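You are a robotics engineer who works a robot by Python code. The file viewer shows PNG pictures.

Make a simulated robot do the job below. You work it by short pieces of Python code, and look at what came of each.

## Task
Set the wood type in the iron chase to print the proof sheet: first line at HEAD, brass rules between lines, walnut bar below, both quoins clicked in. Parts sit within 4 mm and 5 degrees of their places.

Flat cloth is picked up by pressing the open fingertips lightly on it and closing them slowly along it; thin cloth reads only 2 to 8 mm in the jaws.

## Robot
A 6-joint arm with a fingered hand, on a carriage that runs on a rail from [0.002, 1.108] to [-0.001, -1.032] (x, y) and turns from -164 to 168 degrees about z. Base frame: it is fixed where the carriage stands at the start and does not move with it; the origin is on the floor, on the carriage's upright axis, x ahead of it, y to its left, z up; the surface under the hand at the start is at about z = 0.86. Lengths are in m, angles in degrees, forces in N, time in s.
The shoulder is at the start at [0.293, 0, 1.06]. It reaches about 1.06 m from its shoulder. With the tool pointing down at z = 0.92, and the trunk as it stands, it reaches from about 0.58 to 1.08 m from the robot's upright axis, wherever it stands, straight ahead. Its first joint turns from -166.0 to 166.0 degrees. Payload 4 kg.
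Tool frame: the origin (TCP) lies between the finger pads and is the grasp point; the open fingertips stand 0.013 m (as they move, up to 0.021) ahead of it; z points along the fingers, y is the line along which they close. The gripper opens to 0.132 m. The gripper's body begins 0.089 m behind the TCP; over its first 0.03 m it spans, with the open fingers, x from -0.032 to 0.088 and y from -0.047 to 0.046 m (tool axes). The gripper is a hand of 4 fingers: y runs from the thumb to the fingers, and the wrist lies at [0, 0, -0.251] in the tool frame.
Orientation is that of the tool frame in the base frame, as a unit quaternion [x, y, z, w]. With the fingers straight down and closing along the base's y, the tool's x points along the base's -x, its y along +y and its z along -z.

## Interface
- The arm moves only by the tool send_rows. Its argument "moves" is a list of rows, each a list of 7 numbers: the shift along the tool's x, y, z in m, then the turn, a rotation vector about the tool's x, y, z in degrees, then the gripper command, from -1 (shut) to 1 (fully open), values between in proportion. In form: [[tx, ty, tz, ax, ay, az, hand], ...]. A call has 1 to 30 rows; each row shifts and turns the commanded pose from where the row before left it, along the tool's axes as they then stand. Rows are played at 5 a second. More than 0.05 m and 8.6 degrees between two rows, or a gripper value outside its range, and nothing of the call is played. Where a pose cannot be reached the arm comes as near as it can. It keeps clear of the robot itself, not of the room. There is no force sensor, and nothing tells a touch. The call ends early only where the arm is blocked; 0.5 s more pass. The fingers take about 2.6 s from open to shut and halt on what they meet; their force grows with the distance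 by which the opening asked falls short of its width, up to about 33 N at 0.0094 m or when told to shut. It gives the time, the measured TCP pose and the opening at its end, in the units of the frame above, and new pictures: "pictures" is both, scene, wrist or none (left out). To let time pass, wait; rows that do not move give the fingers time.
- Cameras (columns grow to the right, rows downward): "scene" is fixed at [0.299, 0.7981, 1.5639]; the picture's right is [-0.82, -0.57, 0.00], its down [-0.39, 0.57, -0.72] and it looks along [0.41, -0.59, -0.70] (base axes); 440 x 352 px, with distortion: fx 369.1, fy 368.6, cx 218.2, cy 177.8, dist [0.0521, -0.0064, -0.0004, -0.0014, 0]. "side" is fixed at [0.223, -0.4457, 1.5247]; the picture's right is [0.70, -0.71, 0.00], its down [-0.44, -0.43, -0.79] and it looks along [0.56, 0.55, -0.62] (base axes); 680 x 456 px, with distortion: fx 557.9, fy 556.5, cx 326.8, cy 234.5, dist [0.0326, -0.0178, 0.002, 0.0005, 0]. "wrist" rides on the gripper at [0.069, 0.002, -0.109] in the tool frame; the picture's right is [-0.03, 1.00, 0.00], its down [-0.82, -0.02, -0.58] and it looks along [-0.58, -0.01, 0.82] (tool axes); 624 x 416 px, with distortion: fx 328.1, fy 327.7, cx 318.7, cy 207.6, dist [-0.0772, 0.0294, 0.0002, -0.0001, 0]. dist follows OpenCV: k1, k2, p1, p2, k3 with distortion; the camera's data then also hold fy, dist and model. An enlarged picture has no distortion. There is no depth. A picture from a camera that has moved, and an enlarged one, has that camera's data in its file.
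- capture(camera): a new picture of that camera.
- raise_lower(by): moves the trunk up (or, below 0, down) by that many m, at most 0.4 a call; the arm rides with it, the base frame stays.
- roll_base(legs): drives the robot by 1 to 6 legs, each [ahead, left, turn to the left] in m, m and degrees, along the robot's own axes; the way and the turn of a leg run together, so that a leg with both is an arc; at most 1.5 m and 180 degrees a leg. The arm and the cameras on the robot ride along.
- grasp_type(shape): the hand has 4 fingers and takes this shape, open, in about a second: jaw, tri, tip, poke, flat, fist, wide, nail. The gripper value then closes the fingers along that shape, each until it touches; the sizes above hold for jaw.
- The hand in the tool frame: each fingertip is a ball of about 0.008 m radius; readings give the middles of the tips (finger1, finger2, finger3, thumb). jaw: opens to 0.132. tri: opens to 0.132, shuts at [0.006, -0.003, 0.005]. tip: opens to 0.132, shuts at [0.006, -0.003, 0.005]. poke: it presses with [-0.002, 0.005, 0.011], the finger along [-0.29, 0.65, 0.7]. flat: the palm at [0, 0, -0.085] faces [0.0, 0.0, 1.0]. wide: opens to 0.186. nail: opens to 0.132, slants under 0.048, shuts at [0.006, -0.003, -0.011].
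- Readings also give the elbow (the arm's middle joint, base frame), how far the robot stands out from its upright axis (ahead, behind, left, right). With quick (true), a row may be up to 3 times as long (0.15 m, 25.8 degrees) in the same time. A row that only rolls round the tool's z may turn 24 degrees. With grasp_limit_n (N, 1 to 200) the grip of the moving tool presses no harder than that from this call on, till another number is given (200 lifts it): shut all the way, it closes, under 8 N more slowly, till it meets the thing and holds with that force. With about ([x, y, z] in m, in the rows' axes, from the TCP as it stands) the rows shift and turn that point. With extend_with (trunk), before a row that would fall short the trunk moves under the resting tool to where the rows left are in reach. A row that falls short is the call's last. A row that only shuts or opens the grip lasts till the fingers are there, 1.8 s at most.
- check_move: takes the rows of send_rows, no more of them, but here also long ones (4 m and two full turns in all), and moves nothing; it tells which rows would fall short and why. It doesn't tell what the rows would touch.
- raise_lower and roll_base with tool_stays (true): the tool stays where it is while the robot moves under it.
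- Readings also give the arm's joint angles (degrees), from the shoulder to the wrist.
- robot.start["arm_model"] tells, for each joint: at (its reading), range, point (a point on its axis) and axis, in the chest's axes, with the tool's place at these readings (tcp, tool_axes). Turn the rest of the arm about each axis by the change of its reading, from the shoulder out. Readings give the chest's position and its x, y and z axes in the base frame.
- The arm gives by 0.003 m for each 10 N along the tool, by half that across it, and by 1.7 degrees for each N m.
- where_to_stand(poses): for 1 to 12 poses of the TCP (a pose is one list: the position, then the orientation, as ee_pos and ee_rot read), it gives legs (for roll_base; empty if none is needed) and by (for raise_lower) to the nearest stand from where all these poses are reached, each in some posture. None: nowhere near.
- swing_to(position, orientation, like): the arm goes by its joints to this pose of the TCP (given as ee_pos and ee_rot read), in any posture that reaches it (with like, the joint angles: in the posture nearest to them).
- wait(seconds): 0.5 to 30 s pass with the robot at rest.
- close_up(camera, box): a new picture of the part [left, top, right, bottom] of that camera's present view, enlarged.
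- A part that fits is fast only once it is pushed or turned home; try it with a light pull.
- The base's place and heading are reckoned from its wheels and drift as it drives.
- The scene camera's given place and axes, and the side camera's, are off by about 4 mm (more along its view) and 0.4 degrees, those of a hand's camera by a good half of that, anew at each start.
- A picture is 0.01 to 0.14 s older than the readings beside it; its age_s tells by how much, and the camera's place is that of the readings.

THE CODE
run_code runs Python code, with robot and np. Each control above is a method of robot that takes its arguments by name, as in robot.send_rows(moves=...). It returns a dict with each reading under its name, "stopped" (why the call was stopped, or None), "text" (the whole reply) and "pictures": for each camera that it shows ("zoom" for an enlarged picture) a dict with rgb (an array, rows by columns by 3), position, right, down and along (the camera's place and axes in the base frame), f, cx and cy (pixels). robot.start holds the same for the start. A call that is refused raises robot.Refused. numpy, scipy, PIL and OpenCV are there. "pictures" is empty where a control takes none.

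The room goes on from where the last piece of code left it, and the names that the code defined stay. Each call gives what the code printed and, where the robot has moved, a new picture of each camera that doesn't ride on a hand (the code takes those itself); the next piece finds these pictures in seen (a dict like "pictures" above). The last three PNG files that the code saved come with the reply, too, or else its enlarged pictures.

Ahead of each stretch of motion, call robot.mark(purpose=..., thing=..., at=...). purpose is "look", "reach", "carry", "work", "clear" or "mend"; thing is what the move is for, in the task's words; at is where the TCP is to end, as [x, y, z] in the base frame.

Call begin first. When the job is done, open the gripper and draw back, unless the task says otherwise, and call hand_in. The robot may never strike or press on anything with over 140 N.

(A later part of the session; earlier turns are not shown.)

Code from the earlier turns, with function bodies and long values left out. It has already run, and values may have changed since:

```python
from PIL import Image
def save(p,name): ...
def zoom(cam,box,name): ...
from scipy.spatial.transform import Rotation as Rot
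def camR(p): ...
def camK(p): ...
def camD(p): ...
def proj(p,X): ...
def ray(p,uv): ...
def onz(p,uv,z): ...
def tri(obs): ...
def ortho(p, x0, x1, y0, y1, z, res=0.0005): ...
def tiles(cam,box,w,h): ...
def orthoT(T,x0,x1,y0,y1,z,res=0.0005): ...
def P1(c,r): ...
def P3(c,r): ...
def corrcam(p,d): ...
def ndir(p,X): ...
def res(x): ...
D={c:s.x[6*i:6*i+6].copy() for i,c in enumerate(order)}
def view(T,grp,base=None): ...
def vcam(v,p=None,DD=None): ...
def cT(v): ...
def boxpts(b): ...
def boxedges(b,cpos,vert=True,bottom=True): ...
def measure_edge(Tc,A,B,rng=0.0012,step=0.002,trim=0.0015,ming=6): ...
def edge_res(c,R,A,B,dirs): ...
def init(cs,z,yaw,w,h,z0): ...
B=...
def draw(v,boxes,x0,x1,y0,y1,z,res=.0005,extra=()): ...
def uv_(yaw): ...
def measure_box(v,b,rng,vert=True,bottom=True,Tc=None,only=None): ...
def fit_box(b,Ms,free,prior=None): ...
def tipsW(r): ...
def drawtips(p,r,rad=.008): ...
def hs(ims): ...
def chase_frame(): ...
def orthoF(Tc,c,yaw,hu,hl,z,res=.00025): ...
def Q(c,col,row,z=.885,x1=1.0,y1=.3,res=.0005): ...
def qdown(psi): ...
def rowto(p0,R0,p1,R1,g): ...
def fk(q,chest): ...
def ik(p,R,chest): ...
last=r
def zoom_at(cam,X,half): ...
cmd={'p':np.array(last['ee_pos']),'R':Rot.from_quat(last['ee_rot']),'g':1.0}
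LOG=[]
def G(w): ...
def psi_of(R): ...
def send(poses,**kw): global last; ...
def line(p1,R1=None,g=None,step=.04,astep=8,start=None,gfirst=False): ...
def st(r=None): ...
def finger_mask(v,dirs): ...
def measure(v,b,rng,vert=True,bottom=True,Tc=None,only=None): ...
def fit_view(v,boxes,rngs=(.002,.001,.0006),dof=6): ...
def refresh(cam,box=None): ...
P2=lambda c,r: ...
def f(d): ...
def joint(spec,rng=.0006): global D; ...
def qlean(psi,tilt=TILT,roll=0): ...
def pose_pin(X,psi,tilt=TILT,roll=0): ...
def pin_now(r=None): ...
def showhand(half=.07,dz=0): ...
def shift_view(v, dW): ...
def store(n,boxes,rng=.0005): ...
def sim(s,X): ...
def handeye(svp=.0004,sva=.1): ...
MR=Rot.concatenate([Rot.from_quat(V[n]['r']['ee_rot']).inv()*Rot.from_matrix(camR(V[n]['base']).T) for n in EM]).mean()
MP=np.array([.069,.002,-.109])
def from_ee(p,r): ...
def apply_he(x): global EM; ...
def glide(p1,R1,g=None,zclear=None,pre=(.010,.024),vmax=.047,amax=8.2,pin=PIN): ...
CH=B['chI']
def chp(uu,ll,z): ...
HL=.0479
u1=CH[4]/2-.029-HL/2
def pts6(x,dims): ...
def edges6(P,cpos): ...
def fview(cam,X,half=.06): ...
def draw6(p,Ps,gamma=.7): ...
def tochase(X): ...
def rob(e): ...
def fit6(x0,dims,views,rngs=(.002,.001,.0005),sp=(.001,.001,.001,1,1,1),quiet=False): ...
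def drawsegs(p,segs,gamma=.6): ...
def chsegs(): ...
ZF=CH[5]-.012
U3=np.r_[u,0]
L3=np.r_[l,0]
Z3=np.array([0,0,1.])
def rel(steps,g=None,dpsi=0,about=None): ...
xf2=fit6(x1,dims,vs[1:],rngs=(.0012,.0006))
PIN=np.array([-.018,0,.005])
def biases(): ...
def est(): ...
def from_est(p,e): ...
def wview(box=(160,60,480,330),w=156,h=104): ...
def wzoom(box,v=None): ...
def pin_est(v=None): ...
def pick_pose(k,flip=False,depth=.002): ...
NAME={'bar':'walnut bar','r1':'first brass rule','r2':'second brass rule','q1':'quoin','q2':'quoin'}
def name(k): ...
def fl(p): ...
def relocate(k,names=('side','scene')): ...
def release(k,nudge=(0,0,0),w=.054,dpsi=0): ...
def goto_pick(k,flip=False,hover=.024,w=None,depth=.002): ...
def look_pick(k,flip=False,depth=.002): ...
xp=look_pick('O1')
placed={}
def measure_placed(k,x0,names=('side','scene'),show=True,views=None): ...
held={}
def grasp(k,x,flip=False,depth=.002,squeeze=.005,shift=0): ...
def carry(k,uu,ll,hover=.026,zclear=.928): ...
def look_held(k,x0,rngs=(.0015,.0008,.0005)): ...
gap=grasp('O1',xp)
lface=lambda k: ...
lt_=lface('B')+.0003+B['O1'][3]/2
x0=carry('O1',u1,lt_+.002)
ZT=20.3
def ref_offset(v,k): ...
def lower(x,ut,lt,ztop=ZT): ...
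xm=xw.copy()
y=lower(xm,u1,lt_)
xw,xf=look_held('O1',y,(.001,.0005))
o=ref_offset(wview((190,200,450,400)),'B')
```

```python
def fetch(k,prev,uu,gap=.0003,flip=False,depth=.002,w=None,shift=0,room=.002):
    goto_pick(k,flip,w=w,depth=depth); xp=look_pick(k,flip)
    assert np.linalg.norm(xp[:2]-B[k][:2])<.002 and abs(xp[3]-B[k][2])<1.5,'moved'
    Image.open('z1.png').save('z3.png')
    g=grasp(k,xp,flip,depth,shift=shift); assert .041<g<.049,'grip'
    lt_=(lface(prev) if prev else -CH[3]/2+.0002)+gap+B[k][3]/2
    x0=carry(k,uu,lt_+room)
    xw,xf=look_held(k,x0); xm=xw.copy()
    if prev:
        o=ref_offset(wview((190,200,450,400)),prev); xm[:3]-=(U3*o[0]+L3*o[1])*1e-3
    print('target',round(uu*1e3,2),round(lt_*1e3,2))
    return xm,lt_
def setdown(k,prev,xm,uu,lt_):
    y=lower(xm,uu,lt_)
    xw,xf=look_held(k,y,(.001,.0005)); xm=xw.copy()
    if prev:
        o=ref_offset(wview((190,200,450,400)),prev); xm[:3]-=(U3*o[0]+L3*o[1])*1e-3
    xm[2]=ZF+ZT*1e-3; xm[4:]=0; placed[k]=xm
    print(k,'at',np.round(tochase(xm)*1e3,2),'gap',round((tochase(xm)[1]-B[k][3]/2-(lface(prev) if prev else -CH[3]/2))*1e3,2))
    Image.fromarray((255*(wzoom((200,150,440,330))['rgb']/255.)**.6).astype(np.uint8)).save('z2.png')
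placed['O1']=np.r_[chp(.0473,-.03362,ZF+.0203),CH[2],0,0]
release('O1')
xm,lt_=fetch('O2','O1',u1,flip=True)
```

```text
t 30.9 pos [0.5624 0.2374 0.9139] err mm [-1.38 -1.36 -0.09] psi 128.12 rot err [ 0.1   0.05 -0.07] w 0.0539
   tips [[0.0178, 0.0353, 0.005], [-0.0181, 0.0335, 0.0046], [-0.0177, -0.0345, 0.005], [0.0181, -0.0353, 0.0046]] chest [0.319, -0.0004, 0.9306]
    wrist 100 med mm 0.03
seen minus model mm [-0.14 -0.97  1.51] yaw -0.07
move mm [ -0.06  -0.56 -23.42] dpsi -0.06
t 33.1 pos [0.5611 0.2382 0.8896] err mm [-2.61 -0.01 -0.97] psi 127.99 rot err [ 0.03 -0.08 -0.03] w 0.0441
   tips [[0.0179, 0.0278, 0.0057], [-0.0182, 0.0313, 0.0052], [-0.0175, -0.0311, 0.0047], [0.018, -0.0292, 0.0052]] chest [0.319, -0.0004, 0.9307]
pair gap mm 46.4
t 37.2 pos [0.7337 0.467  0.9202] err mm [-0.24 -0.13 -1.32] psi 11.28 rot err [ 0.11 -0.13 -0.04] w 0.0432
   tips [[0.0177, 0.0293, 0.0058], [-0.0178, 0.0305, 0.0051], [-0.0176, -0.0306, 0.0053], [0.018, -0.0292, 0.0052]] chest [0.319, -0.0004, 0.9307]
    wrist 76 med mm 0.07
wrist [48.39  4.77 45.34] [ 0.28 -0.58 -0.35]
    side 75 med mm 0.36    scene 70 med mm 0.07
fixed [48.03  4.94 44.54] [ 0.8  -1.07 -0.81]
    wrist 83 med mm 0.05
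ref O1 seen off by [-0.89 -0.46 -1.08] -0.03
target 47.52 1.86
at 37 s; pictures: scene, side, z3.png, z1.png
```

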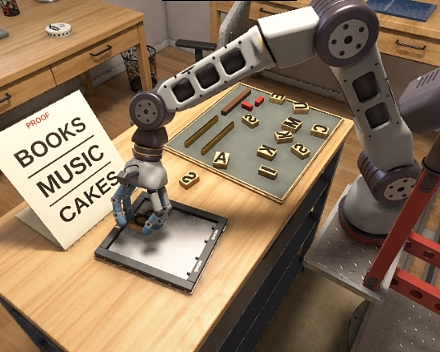

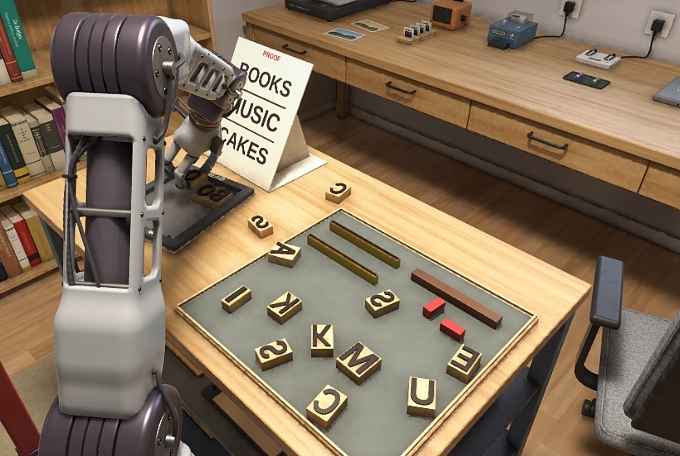

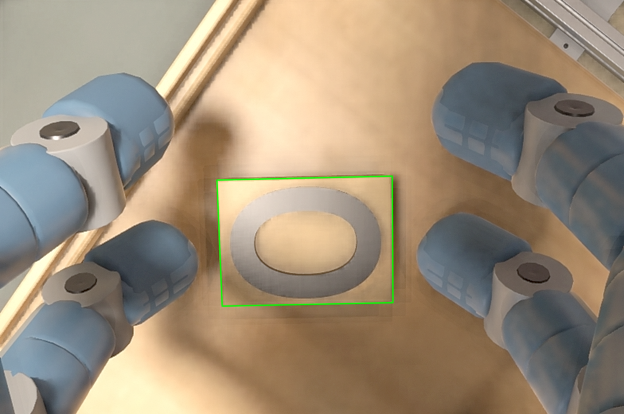

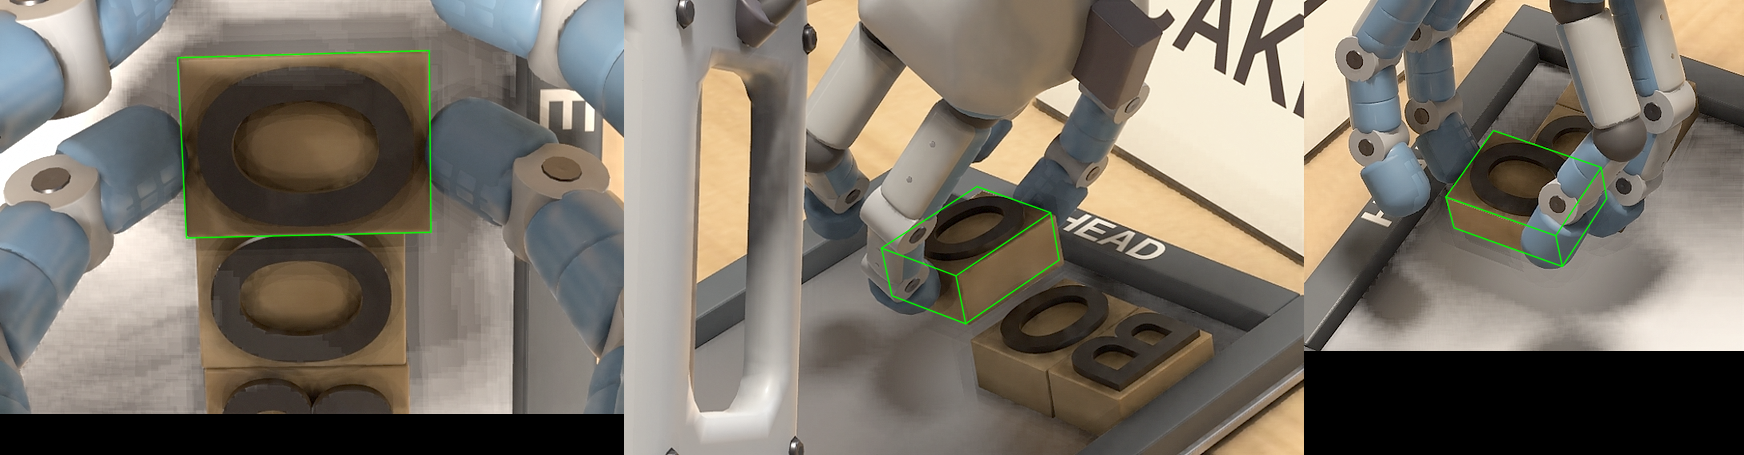

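```python
xm=xm.copy(); xm[:3]+=U3*-.00089+L3*-.0002
setdown('O2','O1',xm,u1,lt_)
```

```text
lower -0.87 -3.17 -25.04 -0.28
t 38.6 pos [0.7327 0.4644 0.8958] err mm [-1.05  0.54 -0.68] psi 10.84 rot err [-0.01 -0.16  0.08] w 0.0433
   tips [[0.0177, 0.0293, 0.0058], [-0.0178, 0.0305, 0.0051], [-0.0176, -0.0306, 0.0053], [0.018, -0.0292, 0.0052]] chest [0.3189, -0.0004, 0.9307]
    wrist 77 med mm 0.07
wrist [47.66  1.78 20.45] [ 0.13 -0.46 -0.34]
    side 70 med mm 0.26    scene 73 med mm 0.1
fixed [47.71  2.25 20.34] [-0.27 -0.93  0.03]
    wrist 116 med mm 0.05
ref O1 seen off by [-0.8  -0.08 -0.25] 0.07
O2 at [48.46  1.85 20.3 ] gap 0.29
at 39 s; pictures: scene, side, z1.png, z2.png
```

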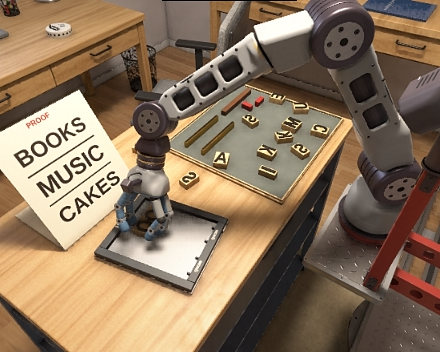

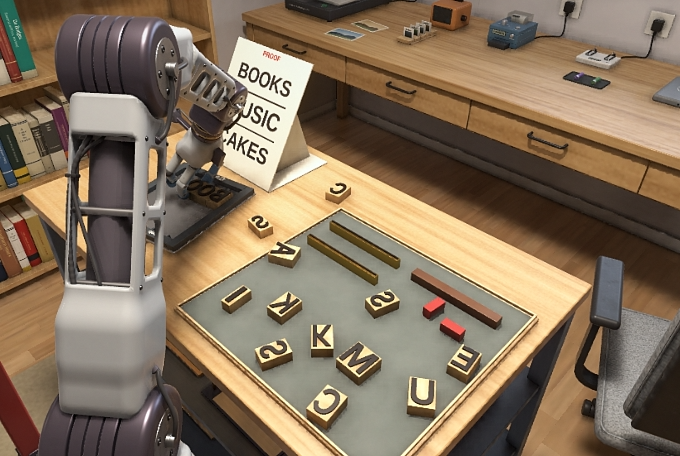

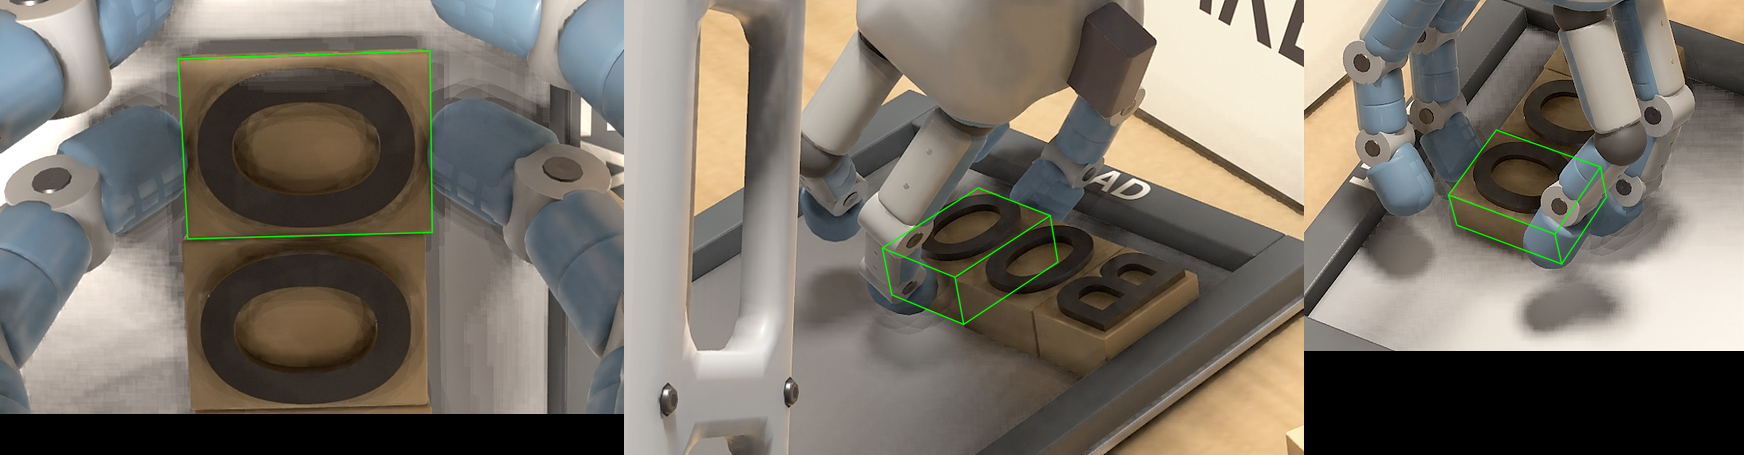

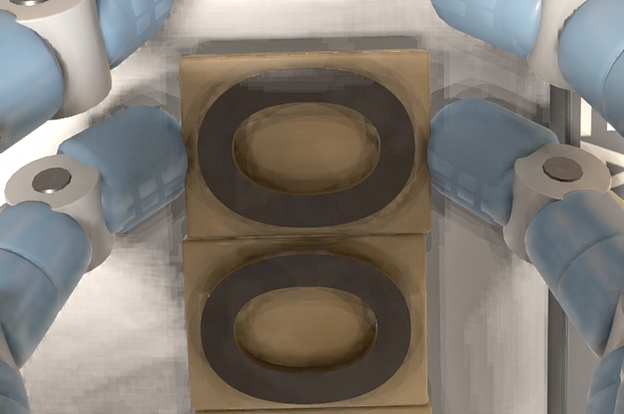

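```python
def fetch(k,prev,uu,gap=.0002,flip=False,depth=.002,w=None,shift=0,room=.002):
    goto_pick(k,flip,w=w,depth=depth); xp=look_pick(k,flip)
    assert np.linalg.norm(xp[:2]-B[k][:2])<.002 and abs(xp[3]-B[k][2])<1.5,'moved'
    Image.open('z1.png').save('z3.png')
    if prev:
        old_=placed[prev].copy(); x=measure_placed(prev,old_,('scene',),show=False)
        assert np.linalg.norm(x[:2]-old_[:2])<.002,'neighbour moved'
        placed[prev]=old_+U3[[0,1,2,2,2,2]]*((x-old_)[:3]@U3)+L3[[0,1,2,2,2,2]]*((x-old_)[:3]@L3)*.5
    g=grasp(k,xp,flip,depth,shift=shift); assert .041<g<.049,'grip'
    lt_=(lface(prev) if prev else -CH[3]/2+.0002)+gap+B[k][3]/2
    x0=carry(k,uu,lt_+room)
    xw,xf=look_held(k,x0); xm=xw.copy()
    if prev:
        o=ref_offset(wview((190,200,450,400)),prev); xm[:3]-=(U3*o[0]*.5+L3*o[1]*.7)*1e-3
    print('target',round(uu*1e3,2),round(lt_*1e3,2))
    assert np.abs(xw[4:]).max()<3 and abs(tochase(xm)[1]-lt_-room)<.003,'in hand'
    return xm,lt_
placed['O2'][:3]-=U3*.0008
release('O2')
xm,lt_=fetch('K1','O2',u1)
setdown('K1','O2',xm,u1,lt_)
```

```text
t 43.0 pos [0.6317 0.0661 0.9233] err mm [-0.86 -0.58 -0.  ] psi 2.14 rot err [0.04 0.14 0.05] w 0.054
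   tips [[0.0176, 0.0342, 0.005], [-0.0183, 0.0344, 0.006], [-0.0184, -0.035, 0.0041], [0.0181, -0.0348, 0.0046]] chest [0.319, -0.0004, 0.9307]
    wrist 96 med mm 0.03
seen minus model mm [ 0.67  0.43 -0.19] yaw 0.01
    scene 182 med mm 0.05
O2 placed u,l,z [48.03  1.48 19.67] yaw 0.2 left face 18.98
move mm [  0.61   0.54 -24.29] dpsi 0.07
t 45.9 pos [0.6316 0.0665 0.8989] err mm [-1.55 -0.72 -0.12] psi 2.02 rot err [-0.17 -0.04  0.15] w 0.0438
   tips [[0.0178, 0.0292, 0.0058], [-0.018, 0.0295, 0.0047], [-0.0184, -0.0311, 0.0061], [0.0168, -0.0301, 0.0048]] chest [0.319, -0.0004, 0.9307]
pair gap mm 44.6
t 49.2 pos [0.7244 0.4993 0.9216] err mm [-2.07 -0.76 -1.09] psi 11.19 rot err [ 0.11 -0.13  0.16] w 0.0435
   tips [[0.0178, 0.0292, 0.0058], [-0.0193, 0.03, 0.0066], [-0.0181, -0.0302, 0.005], [0.0168, -0.0301, 0.0048]] chest [0.3191, -0.0004, 0.9306]
    wrist 71 med mm 0.03
wrist [47.31 37.6  46.  ] [ 0.24 -0.16 -0.01]
    side 92 med mm 0.19    scene 70 med mm 0.17
fixed [47.26 37.98 45.31] [ 0.39 -0.12  0.28]
    wrist 98 med mm 0.16
ref O2 seen off by [-0.03  0.53  1.36] -0.14
target 47.52 35.82
lower 0.2 -1.4 -25.7 -0.24
t 50.7 pos [0.7253 0.4991 0.896 ] err mm [-1.68  0.37 -0.98] psi 11.18 rot err [ 0.21  0.03 -0.06] w 0.0435
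   tips [[0.0178, 0.0292, 0.0058], [-0.0183, 0.0293, 0.0052], [-0.0173, -0.0294, 0.0052], [0.0168, -0.0301, 0.0048]] chest [0.319, -0.0004, 0.9307]
    wrist 69 med mm 0.09
wrist [47.94 36.21 21.44] [ 0.05 -0.64 -0.44]
    side 70 med mm 0.2    scene 68 med mm 0.1
fixed [47.26 36.38 20.73] [ 0.36 -1.11  0.03]
    wrist 119 med mm 0.09
ref O2 seen off by [0.22 0.25 0.72] 0.2
K1 at [47.73 35.97 20.3 ] gap 0.35
at 51 s; pictures: scene, side, z3.png, z1.png, z2.png
```

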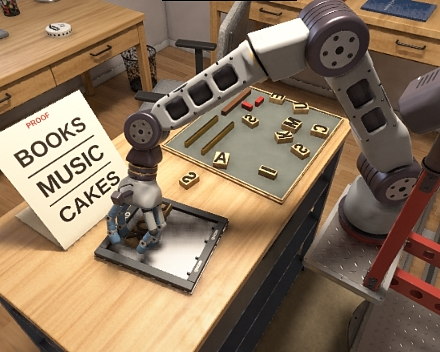

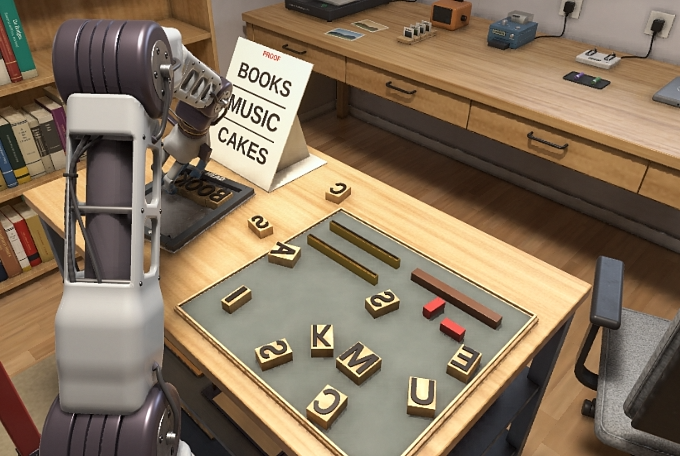

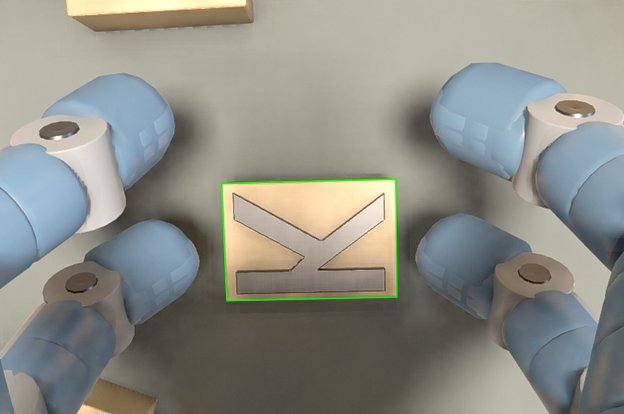

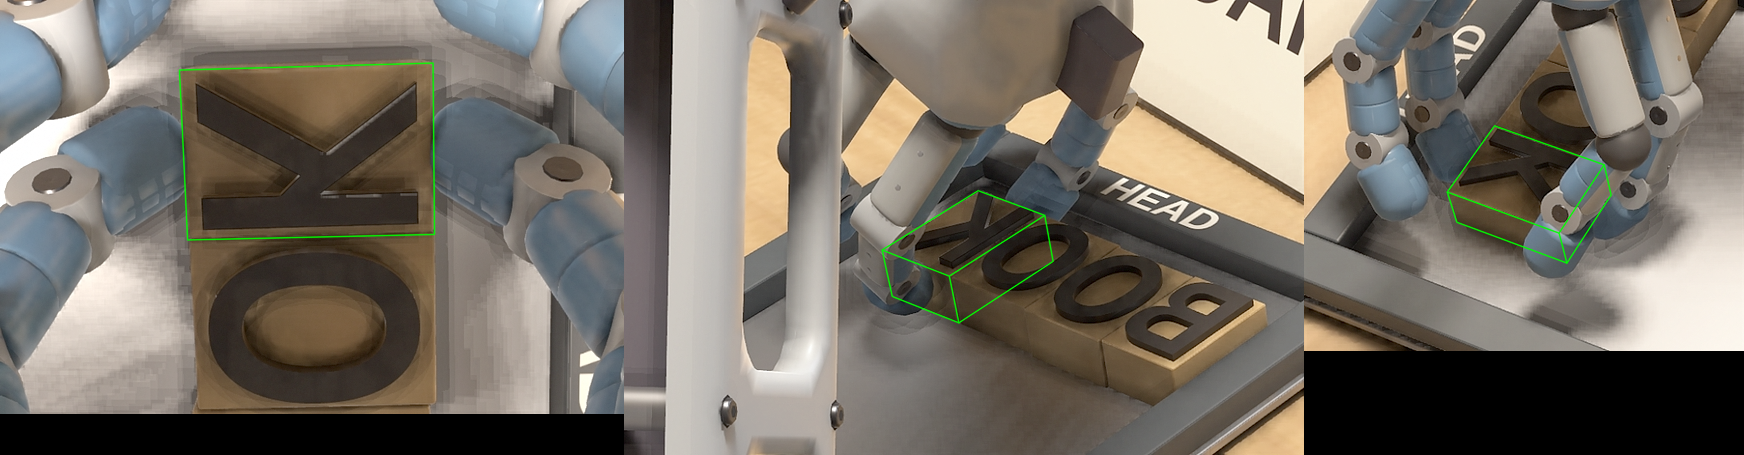

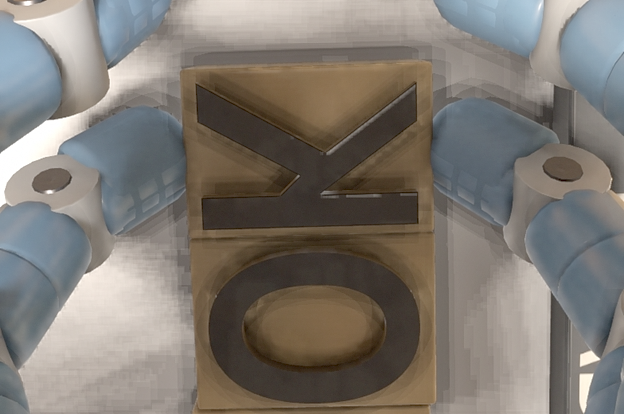

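```python
release('K1')
xm,lt_=fetch('S1','K1',u1,gap=.001,room=0)
print(tochase(xm)*1e3,lface('K1')*1e3)
Image.fromarray(drawsegs(wzoom((170,100,470,300)),chsegs())).save('z2.png')
```

```text
t 55.5 pos [ 0.7528 -0.0405  0.9226] err mm [-1.4  -0.99 -0.91] psi -16.07 rot err [ 0.23  0.04 -0.3 ] w 0.0534
   tips [[0.0181, 0.0357, 0.0054], [-0.0183, 0.0352, 0.0049], [-0.018, -0.0349, 0.0046], [0.0175, -0.034, 0.0043]] chest [0.319, -0.0004, 0.9307]
    wrist 92 med mm 0.03
seen minus model mm [ 0.78  0.53 -0.88] yaw -0.16
    scene 173 med mm 0.08
K1 placed u,l,z [47.54 35.56 19.47] yaw 0.03 left face 52.01
move mm [  0.71   0.76 -24.49] dpsi -0.31
t 57.7 pos [ 0.7533 -0.0394  0.8984] err mm [-1.68 -0.63 -0.62] psi -16.58 rot err [ 0.08 -0.11 -0.15] w 0.0445
   tips [[0.0185, 0.0295, 0.005], [-0.0179, 0.0314, 0.0062], [-0.0179, -0.0308, 0.0059], [0.0181, -0.03, 0.0051]] chest [0.319, -0.0004, 0.9307]
pair gap mm 46.2
t 61.4 pos [0.7186 0.5289 0.9209] err mm [-2.22 -0.98 -2.41] psi 11.28 rot err [ 0.01 -0.03 -0.01] w 0.0441
   tips [[0.0185, 0.0295, 0.005], [-0.0183, 0.0298, 0.005], [-0.0175, -0.0297, 0.005], [0.0181, -0.03, 0.0051]] chest [0.319, -0.0004, 0.9307]
    wrist 63 med mm 0.04
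wrist [48.24 68.33 48.34] [-0.02 -0.48 -0.06]
    side 52 med mm 0.26    scene 67 med mm 0.12
fixed [48.37 68.9  47.72] [-0.07  0.26 -0.37]
    wrist 82 med mm 0.06
ref K1 seen off by [0.12 1.15 0.76] 0.0
target 47.52 67.98
[48.1728 67.5284 48.3372] 52.21426879198758
at 61 s; pictures: scene, side, z3.png, z1.png, z2.png
```

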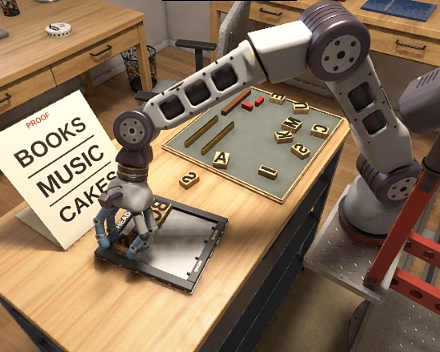

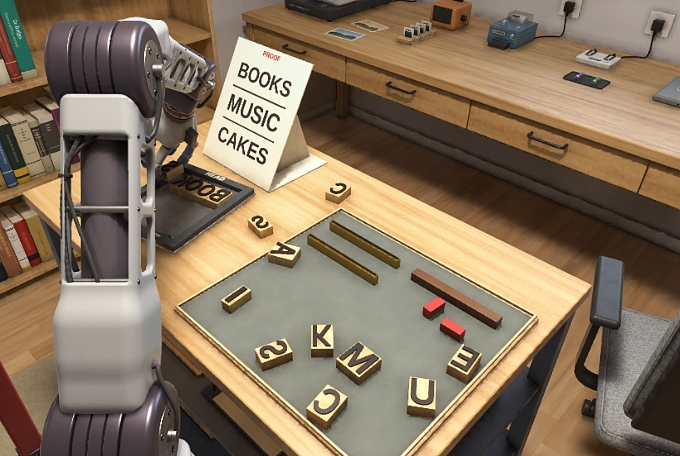

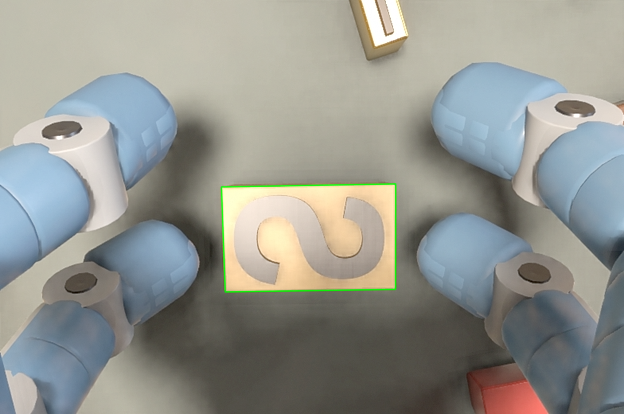

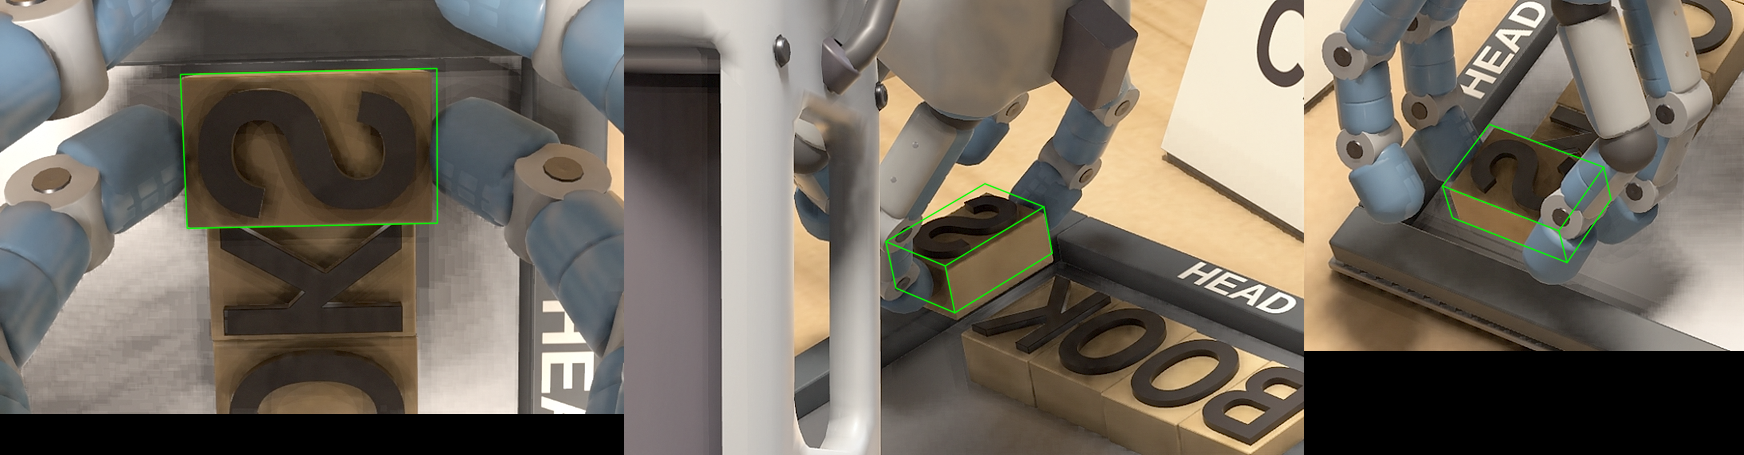

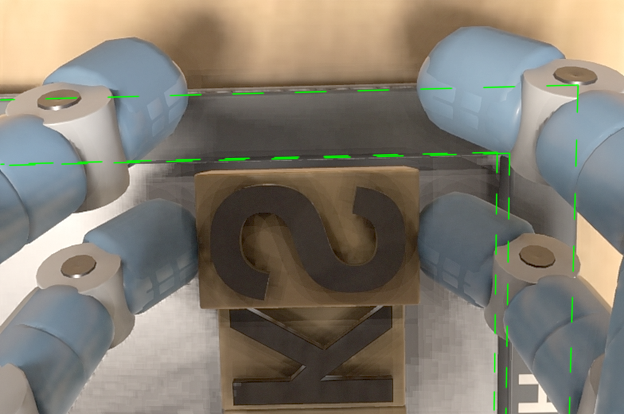

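```python
def bright(im,g=.55): return (255*(im/255.)**g).astype(np.uint8)
v=wview((230,150,410,340),104,70)
ztop=ZF+.0458
a=bright(orthoF(cT(v),chp(u1,.066,0),CH[2],.034,.03,ztop,.0001))
b_=bright(orthoF(cT(v),chp(u1,.066,0),CH[2],.034,.03,ZF+.012,.0001))
v2=wview((230,240,410,400),104,70)
c_=bright(orthoF(cT(v2),chp(u1,.036,0),CH[2],.034,.03,ZF+.02,.0001))
Image.fromarray(hs([a,b_,c_])).save('z1.png')
print(tochase(pin_est()+Rot.from_quat(est()['ee_rot']).apply(held['off']))*1e3, tochase(vcam(v)['position'])*1e3)
```

```text
[47.2292 67.8799 45.326 ] [ 49.8161  89.4789 186.9303]
at 61 s; pictures: z1.png
```

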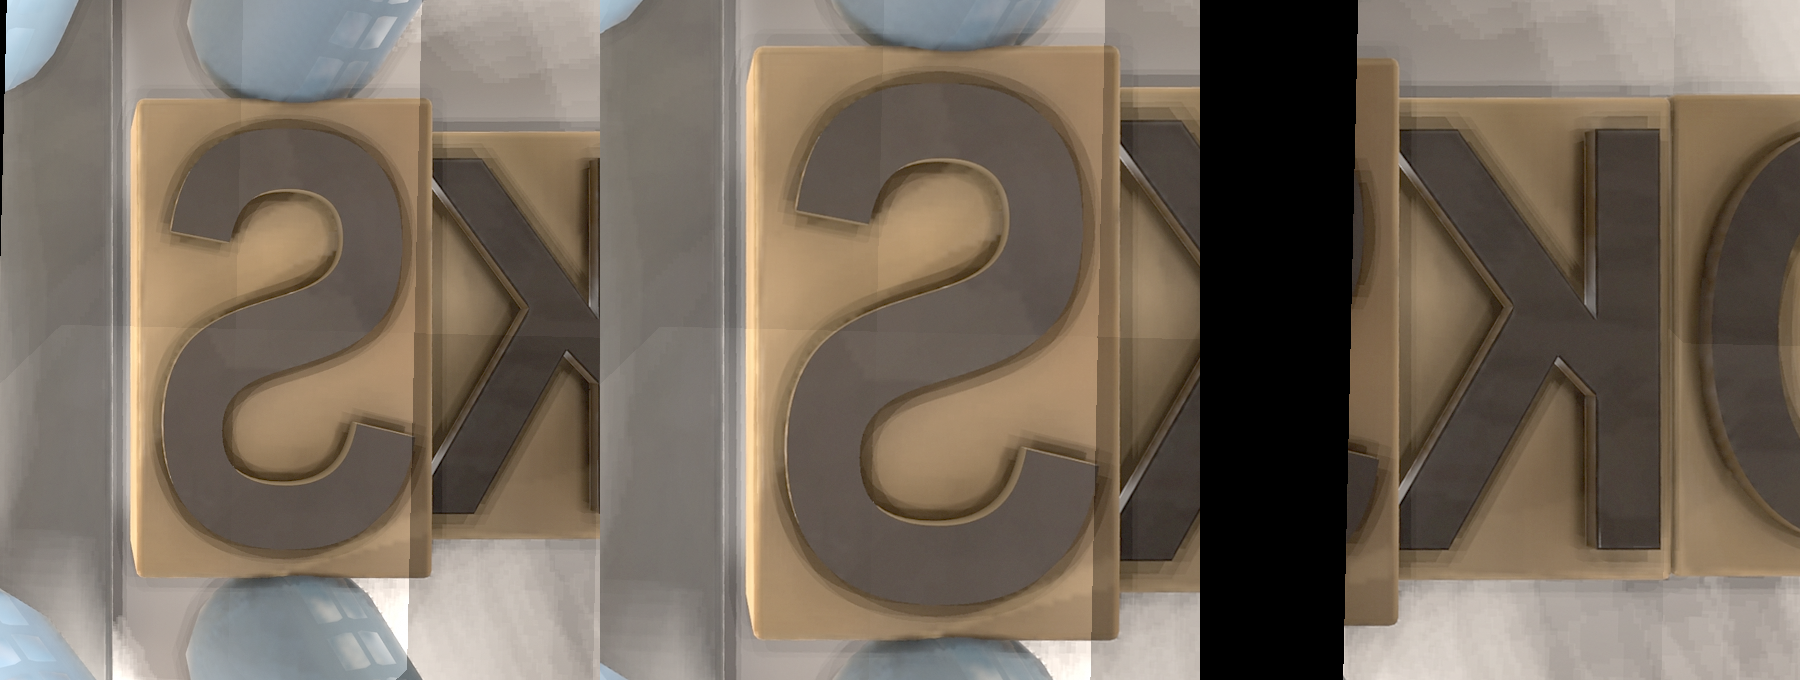

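```python
v3=wview((230,110,410,220),104,70)
a=orthoF(cT(v3),chp(u1,.09,0),CH[2],.012,.016,ZF+.012,.00004)
prof=a.astype(float).mean((0,2)); 
import itertools
print([(round(106-i*.04,2),int(prof[i])) for i in range(80,680,6)])
Image.fromarray(bright(a)).save('z1.png')
z=zoom_at('scene',chp(u1,.07,ZF+.02),.05); Image.fromarray(bright(z['rgb'],.7)).save('z2.png')
```

```text
[(102.8, 47), (102.56, 85), (102.32, 71), (102.08, 59), (101.84, 45), (101.6, 71), (101.36, 56), (101.12, 53), (100.88, 54), (100.64, 61), (100.4, 66), (100.16, 65), (99.92, 64), (99.68, 64), (99.44, 63), (99.2, 62), (98.96, 61), (98.72, 60), (98.48, 59), (98.24, 59), (98.0, 58), (97.76, 57), (97.52, 55), (97.28, 55), (97.04, 53), (96.8, 52), (96.56, 50), (96.32, 50), (96.08, 48), (95.84, 48), (95.6, 46), (95.36, 46), (95.12, 45), (94.88, 44), (94.64, 44), (94.4, 43), (94.16, 42), (93.92, 41), (93.68, 40), (93.44, 39), (93.2, 39), (92.96, 38), (92.72, 37), (92.48, 37), (92.24, 36), (92.0, 36), (91.76, 35), (91.52, 35), (91.28, 35), (91.04, 35), (90.8, 35), (90.56, 35), (90.32, 35), (90.08, 39), (89.84, 50), (89.6, 59), (89.36, 59), (89.12, 59), (88.88, 59), (88.64, 59), (88.4, 59), (88.16, 59), (87.92, 59), (87.68, 59), (87.44, 59), (87.2, 59), (86.96, 59), (86.72, 59), (86.48, 59), (86.24, 59), (86.0, 59), (85.76, 58), (85.52, 59), (85.28, 59), (85.04, 59), (84.8, 62), (84.56, 58), (84.32, 64), (84.08, 64), (83.84, 83), (83.6, 83), (83.36, 73), (83.12, 62), (82.88, 61), (82.64, 61), (82.4, 77), (82.16, 90), (81.92, 110), (81.68, 116), (81.44, 151), (81.2, 182), (80.96, 187), (80.72, 182), (80.48, 139), (80.24, 145), (80.0, 117), (79.76, 114), (79.52, 106), (79.28, 104), (79.04, 102)]
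at 61 s; pictures: z1.png, z2.png
```

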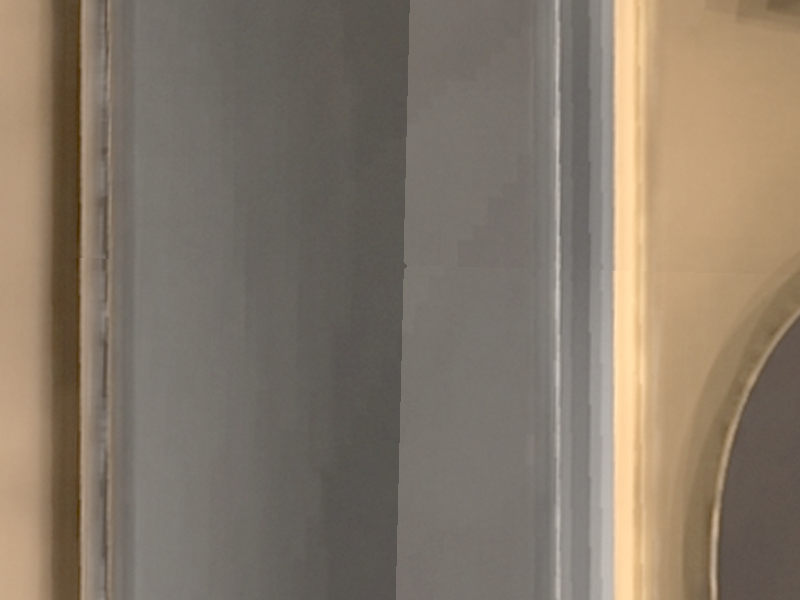

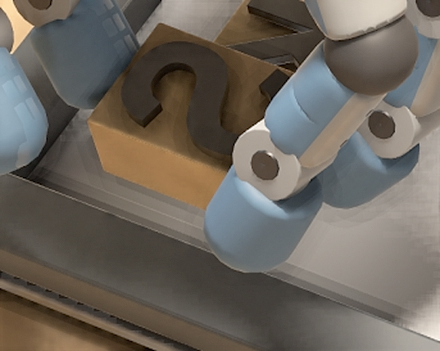

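```python
dz=ZT-45.8
send(rel([(-.2,.4,-5),(-.2,.4,-10),(-.2,.4,-15),(-.2,.4,-20),(-.2,.4,-24),(-.2,.4,dz)])); st()
def chase_shot(uu,ll,z,hu=.034,hl=.05,res=.00012,box=(190,110,450,400)):
    v=wview(box); return bright(orthoF(cT(v),chp(uu,ll,0),CH[2],hu,hl,ZF+z,res),.65)
Image.fromarray(chase_shot(u1,.055,.02)).save('z1.png')
z=zoom_at('scene',chp(u1,.06,ZF+.02),.06); Image.fromarray(bright(z['rgb'],.7)).save('z2.png')
```

```text
t 63.2 pos [0.7192 0.5302 0.8957] err mm [-1.35 -0.04 -2.11] psi 11.3 rot err [0.08 0.05 0.01] w 0.0441
   tips [[0.0185, 0.0295, 0.005], [-0.0169, 0.0291, 0.0047], [-0.0175, -0.0297, 0.005], [0.0181, -0.03, 0.0051]] chest [0.319, -0.0004, 0.9307]
at 63 s; pictures: scene, side, z1.png, z2.png
```

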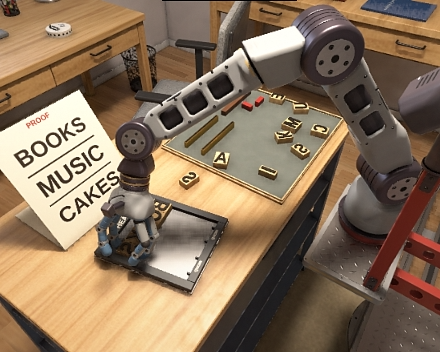

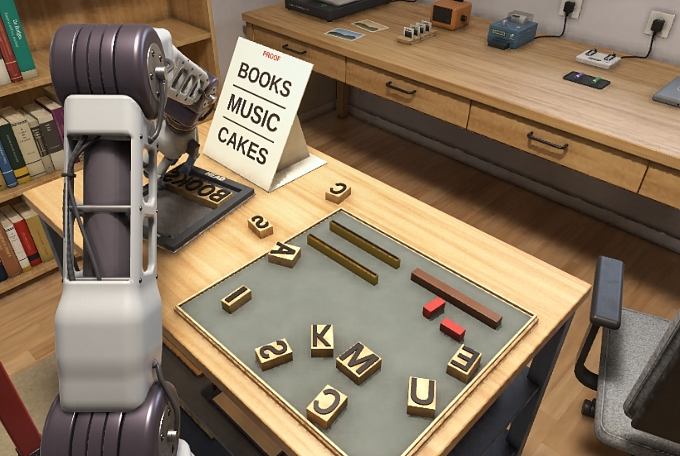

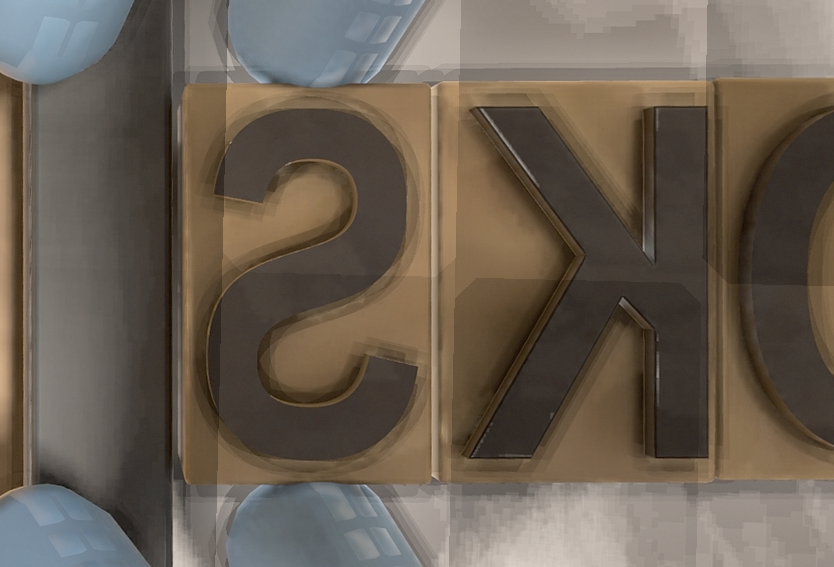

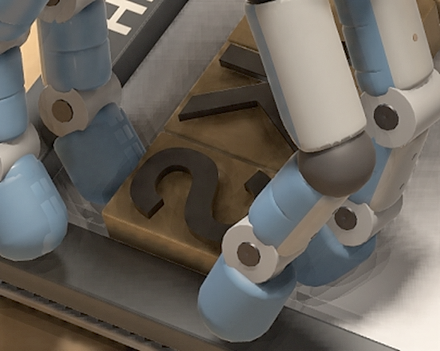

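```python
placed['S1']=np.r_[chp(u1,.0679,ZF+.0203),CH[2],0,0]
release('S1')
MID=np.array([0,0,.005])
def mid_est():
    e=est(); return e['ee_pos']+Rot.from_quat(e['ee_rot']).apply(MID)
def goto_long(k,w,hover=.024,depth=.002):
    b=B[k]; bp,br=biases(); R=qdown(b[2]); p=np.r_[b[:2],b[5]-depth+hover]-bp-R.apply(MID); R=Rot.from_rotvec(-br)*R
    robot.mark(purpose='reach',thing=name(k),at=fl(p-[0,0,hover]))
    send(glide(p,R,g=G(w),zclear=.925,pre=(),pin=MID)); st()
def look_long(k):
    b=B[k]; dims=(b[3],b[4],b[5]-b[6]); x0=np.r_[b[:2],b[5],b[2],0,0]
    v=wview((250,0,390,400),140,93)
    x=fit6(x0,dims,[v],rngs=(.0015,.0008,.0005),sp=(.002,.001,.0005,1,.1,.1))
    print('seen minus model mm',np.round((x[:3]-x0[:3])*1e3,2),'yaw',round(x[3]-b[2],2))
    xf,vs=relocate(k); print('fixed minus model mm',np.round((xf[:3]-x0[:3])*1e3,2),'yaw',round(xf[3]-b[2],2))
    Image.fromarray(hs([draw6(wzoom((20,0,620,400)),[pts6(x,dims)]),drawtips(zoom_at('scene',mid_est(),.05),est())])).save('z1.png')
    return x,xf
goto_long('r1',.018)
xp,xpf=look_long('r1')
for k in ('B','O1','O2','K1','S1'): measure_placed(k,placed[k],('scene',),show=False)
Image.fromarray(draw6(zoom_at('scene',chp(.02,0,ZF),.16),[pts6(placed[k],(B[k][3],B[k][4],.0195)) for k in placed])).save('z2.png')
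```

```text
t 67.5 pos [0.7859 0.0735 0.9145] err mm [-1.46 -2.43 -1.25] psi 0.24 rot err [ 0.04 -0.04  0.  ] w 0.0175
   tips [[0.0184, 0.0168, 0.005], [-0.0179, 0.0164, 0.0052], [-0.0181, -0.017, 0.005], [0.018, -0.0179, 0.0052]] chest [0.319, -0.0004, 0.9307]
    wrist 194 med mm 0.09
seen minus model mm [-0.04  0.77  0.78] yaw 0.03
    side 224 med mm 0.12    scene 189 med mm 0.1
fixed minus model mm [-0.05 -0.05  0.01] yaw -0.06
    scene 158 med mm 0.15
B placed u,l,z [ 47.6  -68.33  19.4 ] yaw 0.33 left face -52.17
    scene 158 med mm 0.08
O1 placed u,l,z [ 46.78 -33.9   19.45] yaw 0.15 left face -16.22
    scene 172 med mm 0.13
O2 placed u,l,z [47.79  1.17 19.55] yaw -0.17 left face 18.67
    scene 158 med mm 0.09
K1 placed u,l,z [47.53 36.16 19.48] yaw 0.39 left face 52.61
    scene 135 med mm 0.16
S1 placed u,l,z [48.51 67.14 19.18] yaw -0.25 left face 81.9
at 68 s; pictures: scene, side, z1.png, z2.png
```

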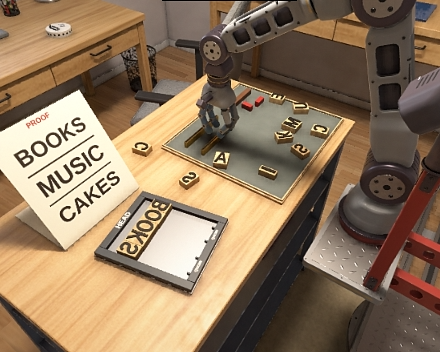

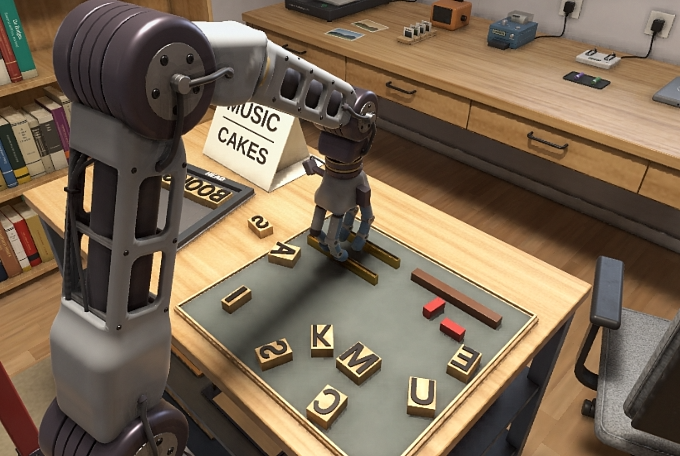

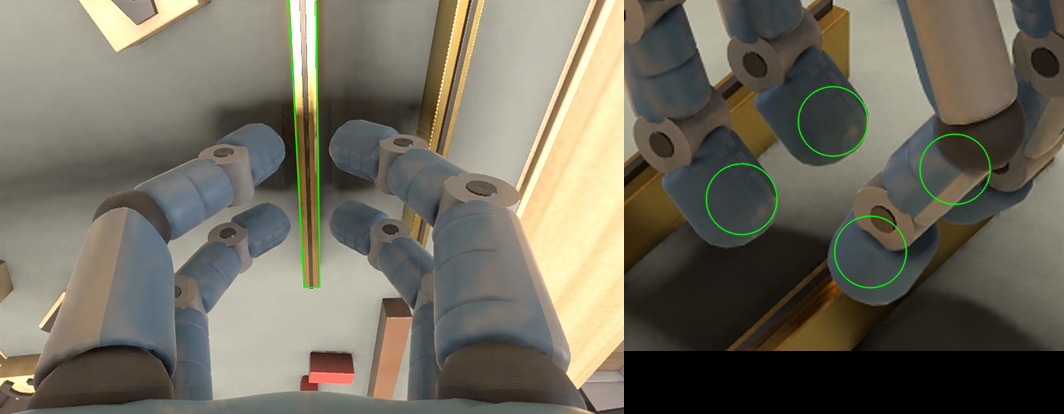

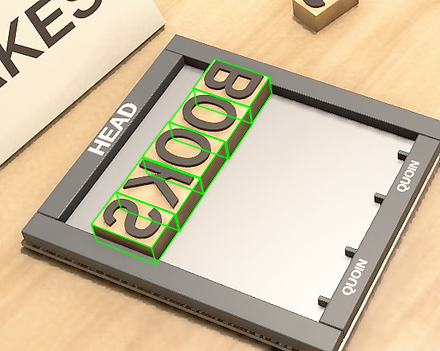

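```python
def grasp_long(k,x,depth=.003,squeeze=.0045):
    b=B[k]; X=np.r_[x[:2],b[5]-depth]
    d=X-mid_est(); dpsi=(x[3]-psi_of(Rot.from_quat(est()['ee_rot']))+180)%360-180
    print('move mm',np.round(d*1e3,2),'dpsi',round(dpsi,2))
    R=Rot.from_euler('z',dpsi,degrees=True)*cmd['R']; p=cmd['p']+d; g=cmd['g']; gc=G(b[4]-squeeze)
    robot.mark(purpose='reach',thing=name(k),at=fl(p))
    send([(p-d*Z3*.55,R,g),(p-d*Z3*.2,R,g),(p,R,g),(p,R,g),(p,R,gc),(p,R,gc)]); st()
    Re=Rot.from_quat(est()['ee_rot'])
    held.update(k=k,flip=False,off=Re.inv().apply(np.r_[x[:2],b[5]]-mid_est()))
def carry_long(k,uu,ll=0,hover=.026):
    bp,br=biases(); R=qdown(CH[2]); b=B[k]
    top=chp(uu,ll,ZF+b[5]-b[6]+.0003+hover); p=top-R.apply(held['off']+MID)-bp; R=Rot.from_rotvec(-br)*R
    robot.mark(purpose='carry',thing=name(k),at=fl(p-[0,0,hover]))
    send(glide(p,R,zclear=.93,pin=MID,vmax=.042)); st()
    return np.r_[top,CH[2],0,0]
def look_held_long(k,x0):
    b=B[k]; dims=(b[3],b[4],b[5]-b[6])
    vs=[fview('side',x0[:3]+L3*s,.06) for s in (-.05,.05)]+[fview('scene',x0[:3]+L3*s,.06) for s in (-.05,.05)]
    xf=fit6(x0,dims,vs,rngs=(.0015,.0008,.0005),sp=(.002,.002,.001,1,.5,2)); print('fixed',np.round(tochase(xf)*1e3,2),np.round(xf[3:]-[CH[2],0,0],2))
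    v=wview((250,0,390,400),140,93)
    xw=fit6(xf,dims,[v],rngs=(.0012,.0006),sp=(.002,.002,.0005,1,.2,.2)); print('wrist',np.round(tochase(xw)*1e3,2),np.round(xw[3:]-[CH[2],0,0],2))
    Image.fromarray(hs([draw6(cT(v_)[0],[pts6(xf,dims)]) for v_ in (vs[0],vs[2],vs[3])])).save('z1.png')
    Image.fromarray(drawsegs(wzoom((130,130,490,370)),chsegs())).save('z2.png')
    return xf,xw
xg=xp.copy(); xg[1]=(xp[1]+xpf[1])/2
grasp_long('r1',xg)
assert .004<last['grip_width']<.012
ur1=u1-HL/2-.032-.00475
x0=carry_long('r1',ur1,hover=.022)
xf,xw=look_held_long('r1',x0)
```

```text
move mm [ -0.02   1.08 -24.9 ] dpsi 0.03
t 70.3 pos [0.7857 0.0761 0.8896] err mm [-1.64 -0.91 -1.25] psi 0.24 rot err [ 0.04 -0.04  0.03] w 0.01
   tips [[0.0181, 0.0105, 0.0034], [-0.0181, 0.01, 0.0047], [-0.0179, -0.0103, 0.0037], [0.0179, -0.0095, 0.004]] chest [0.319, -0.0004, 0.9307]
t 73.4 pos [0.6749 0.4397 0.9081] err mm [-2.14 -0.96 -2.23] psi 11.45 rot err [ 0.08 -0.35 -0.12] w 0.01
   tips [[0.0181, 0.0105, 0.0034], [-0.0181, 0.01, 0.0047], [-0.0179, -0.0103, 0.0037], [0.0179, -0.0095, 0.004]] chest [0.319, -0.0004, 0.9307]
    side 244 med mm 0.09    scene 158 med mm 0.13
fixed [-12.97  -0.74  43.42] [-0.54 -0.47  1.53]
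    wrist 133 med mm 0.09
wrist [-13.2    0.83  44.7 ] [-0.33 -0.38  1.52]
at 73 s; pictures: scene, side, z1.png, z2.png
```

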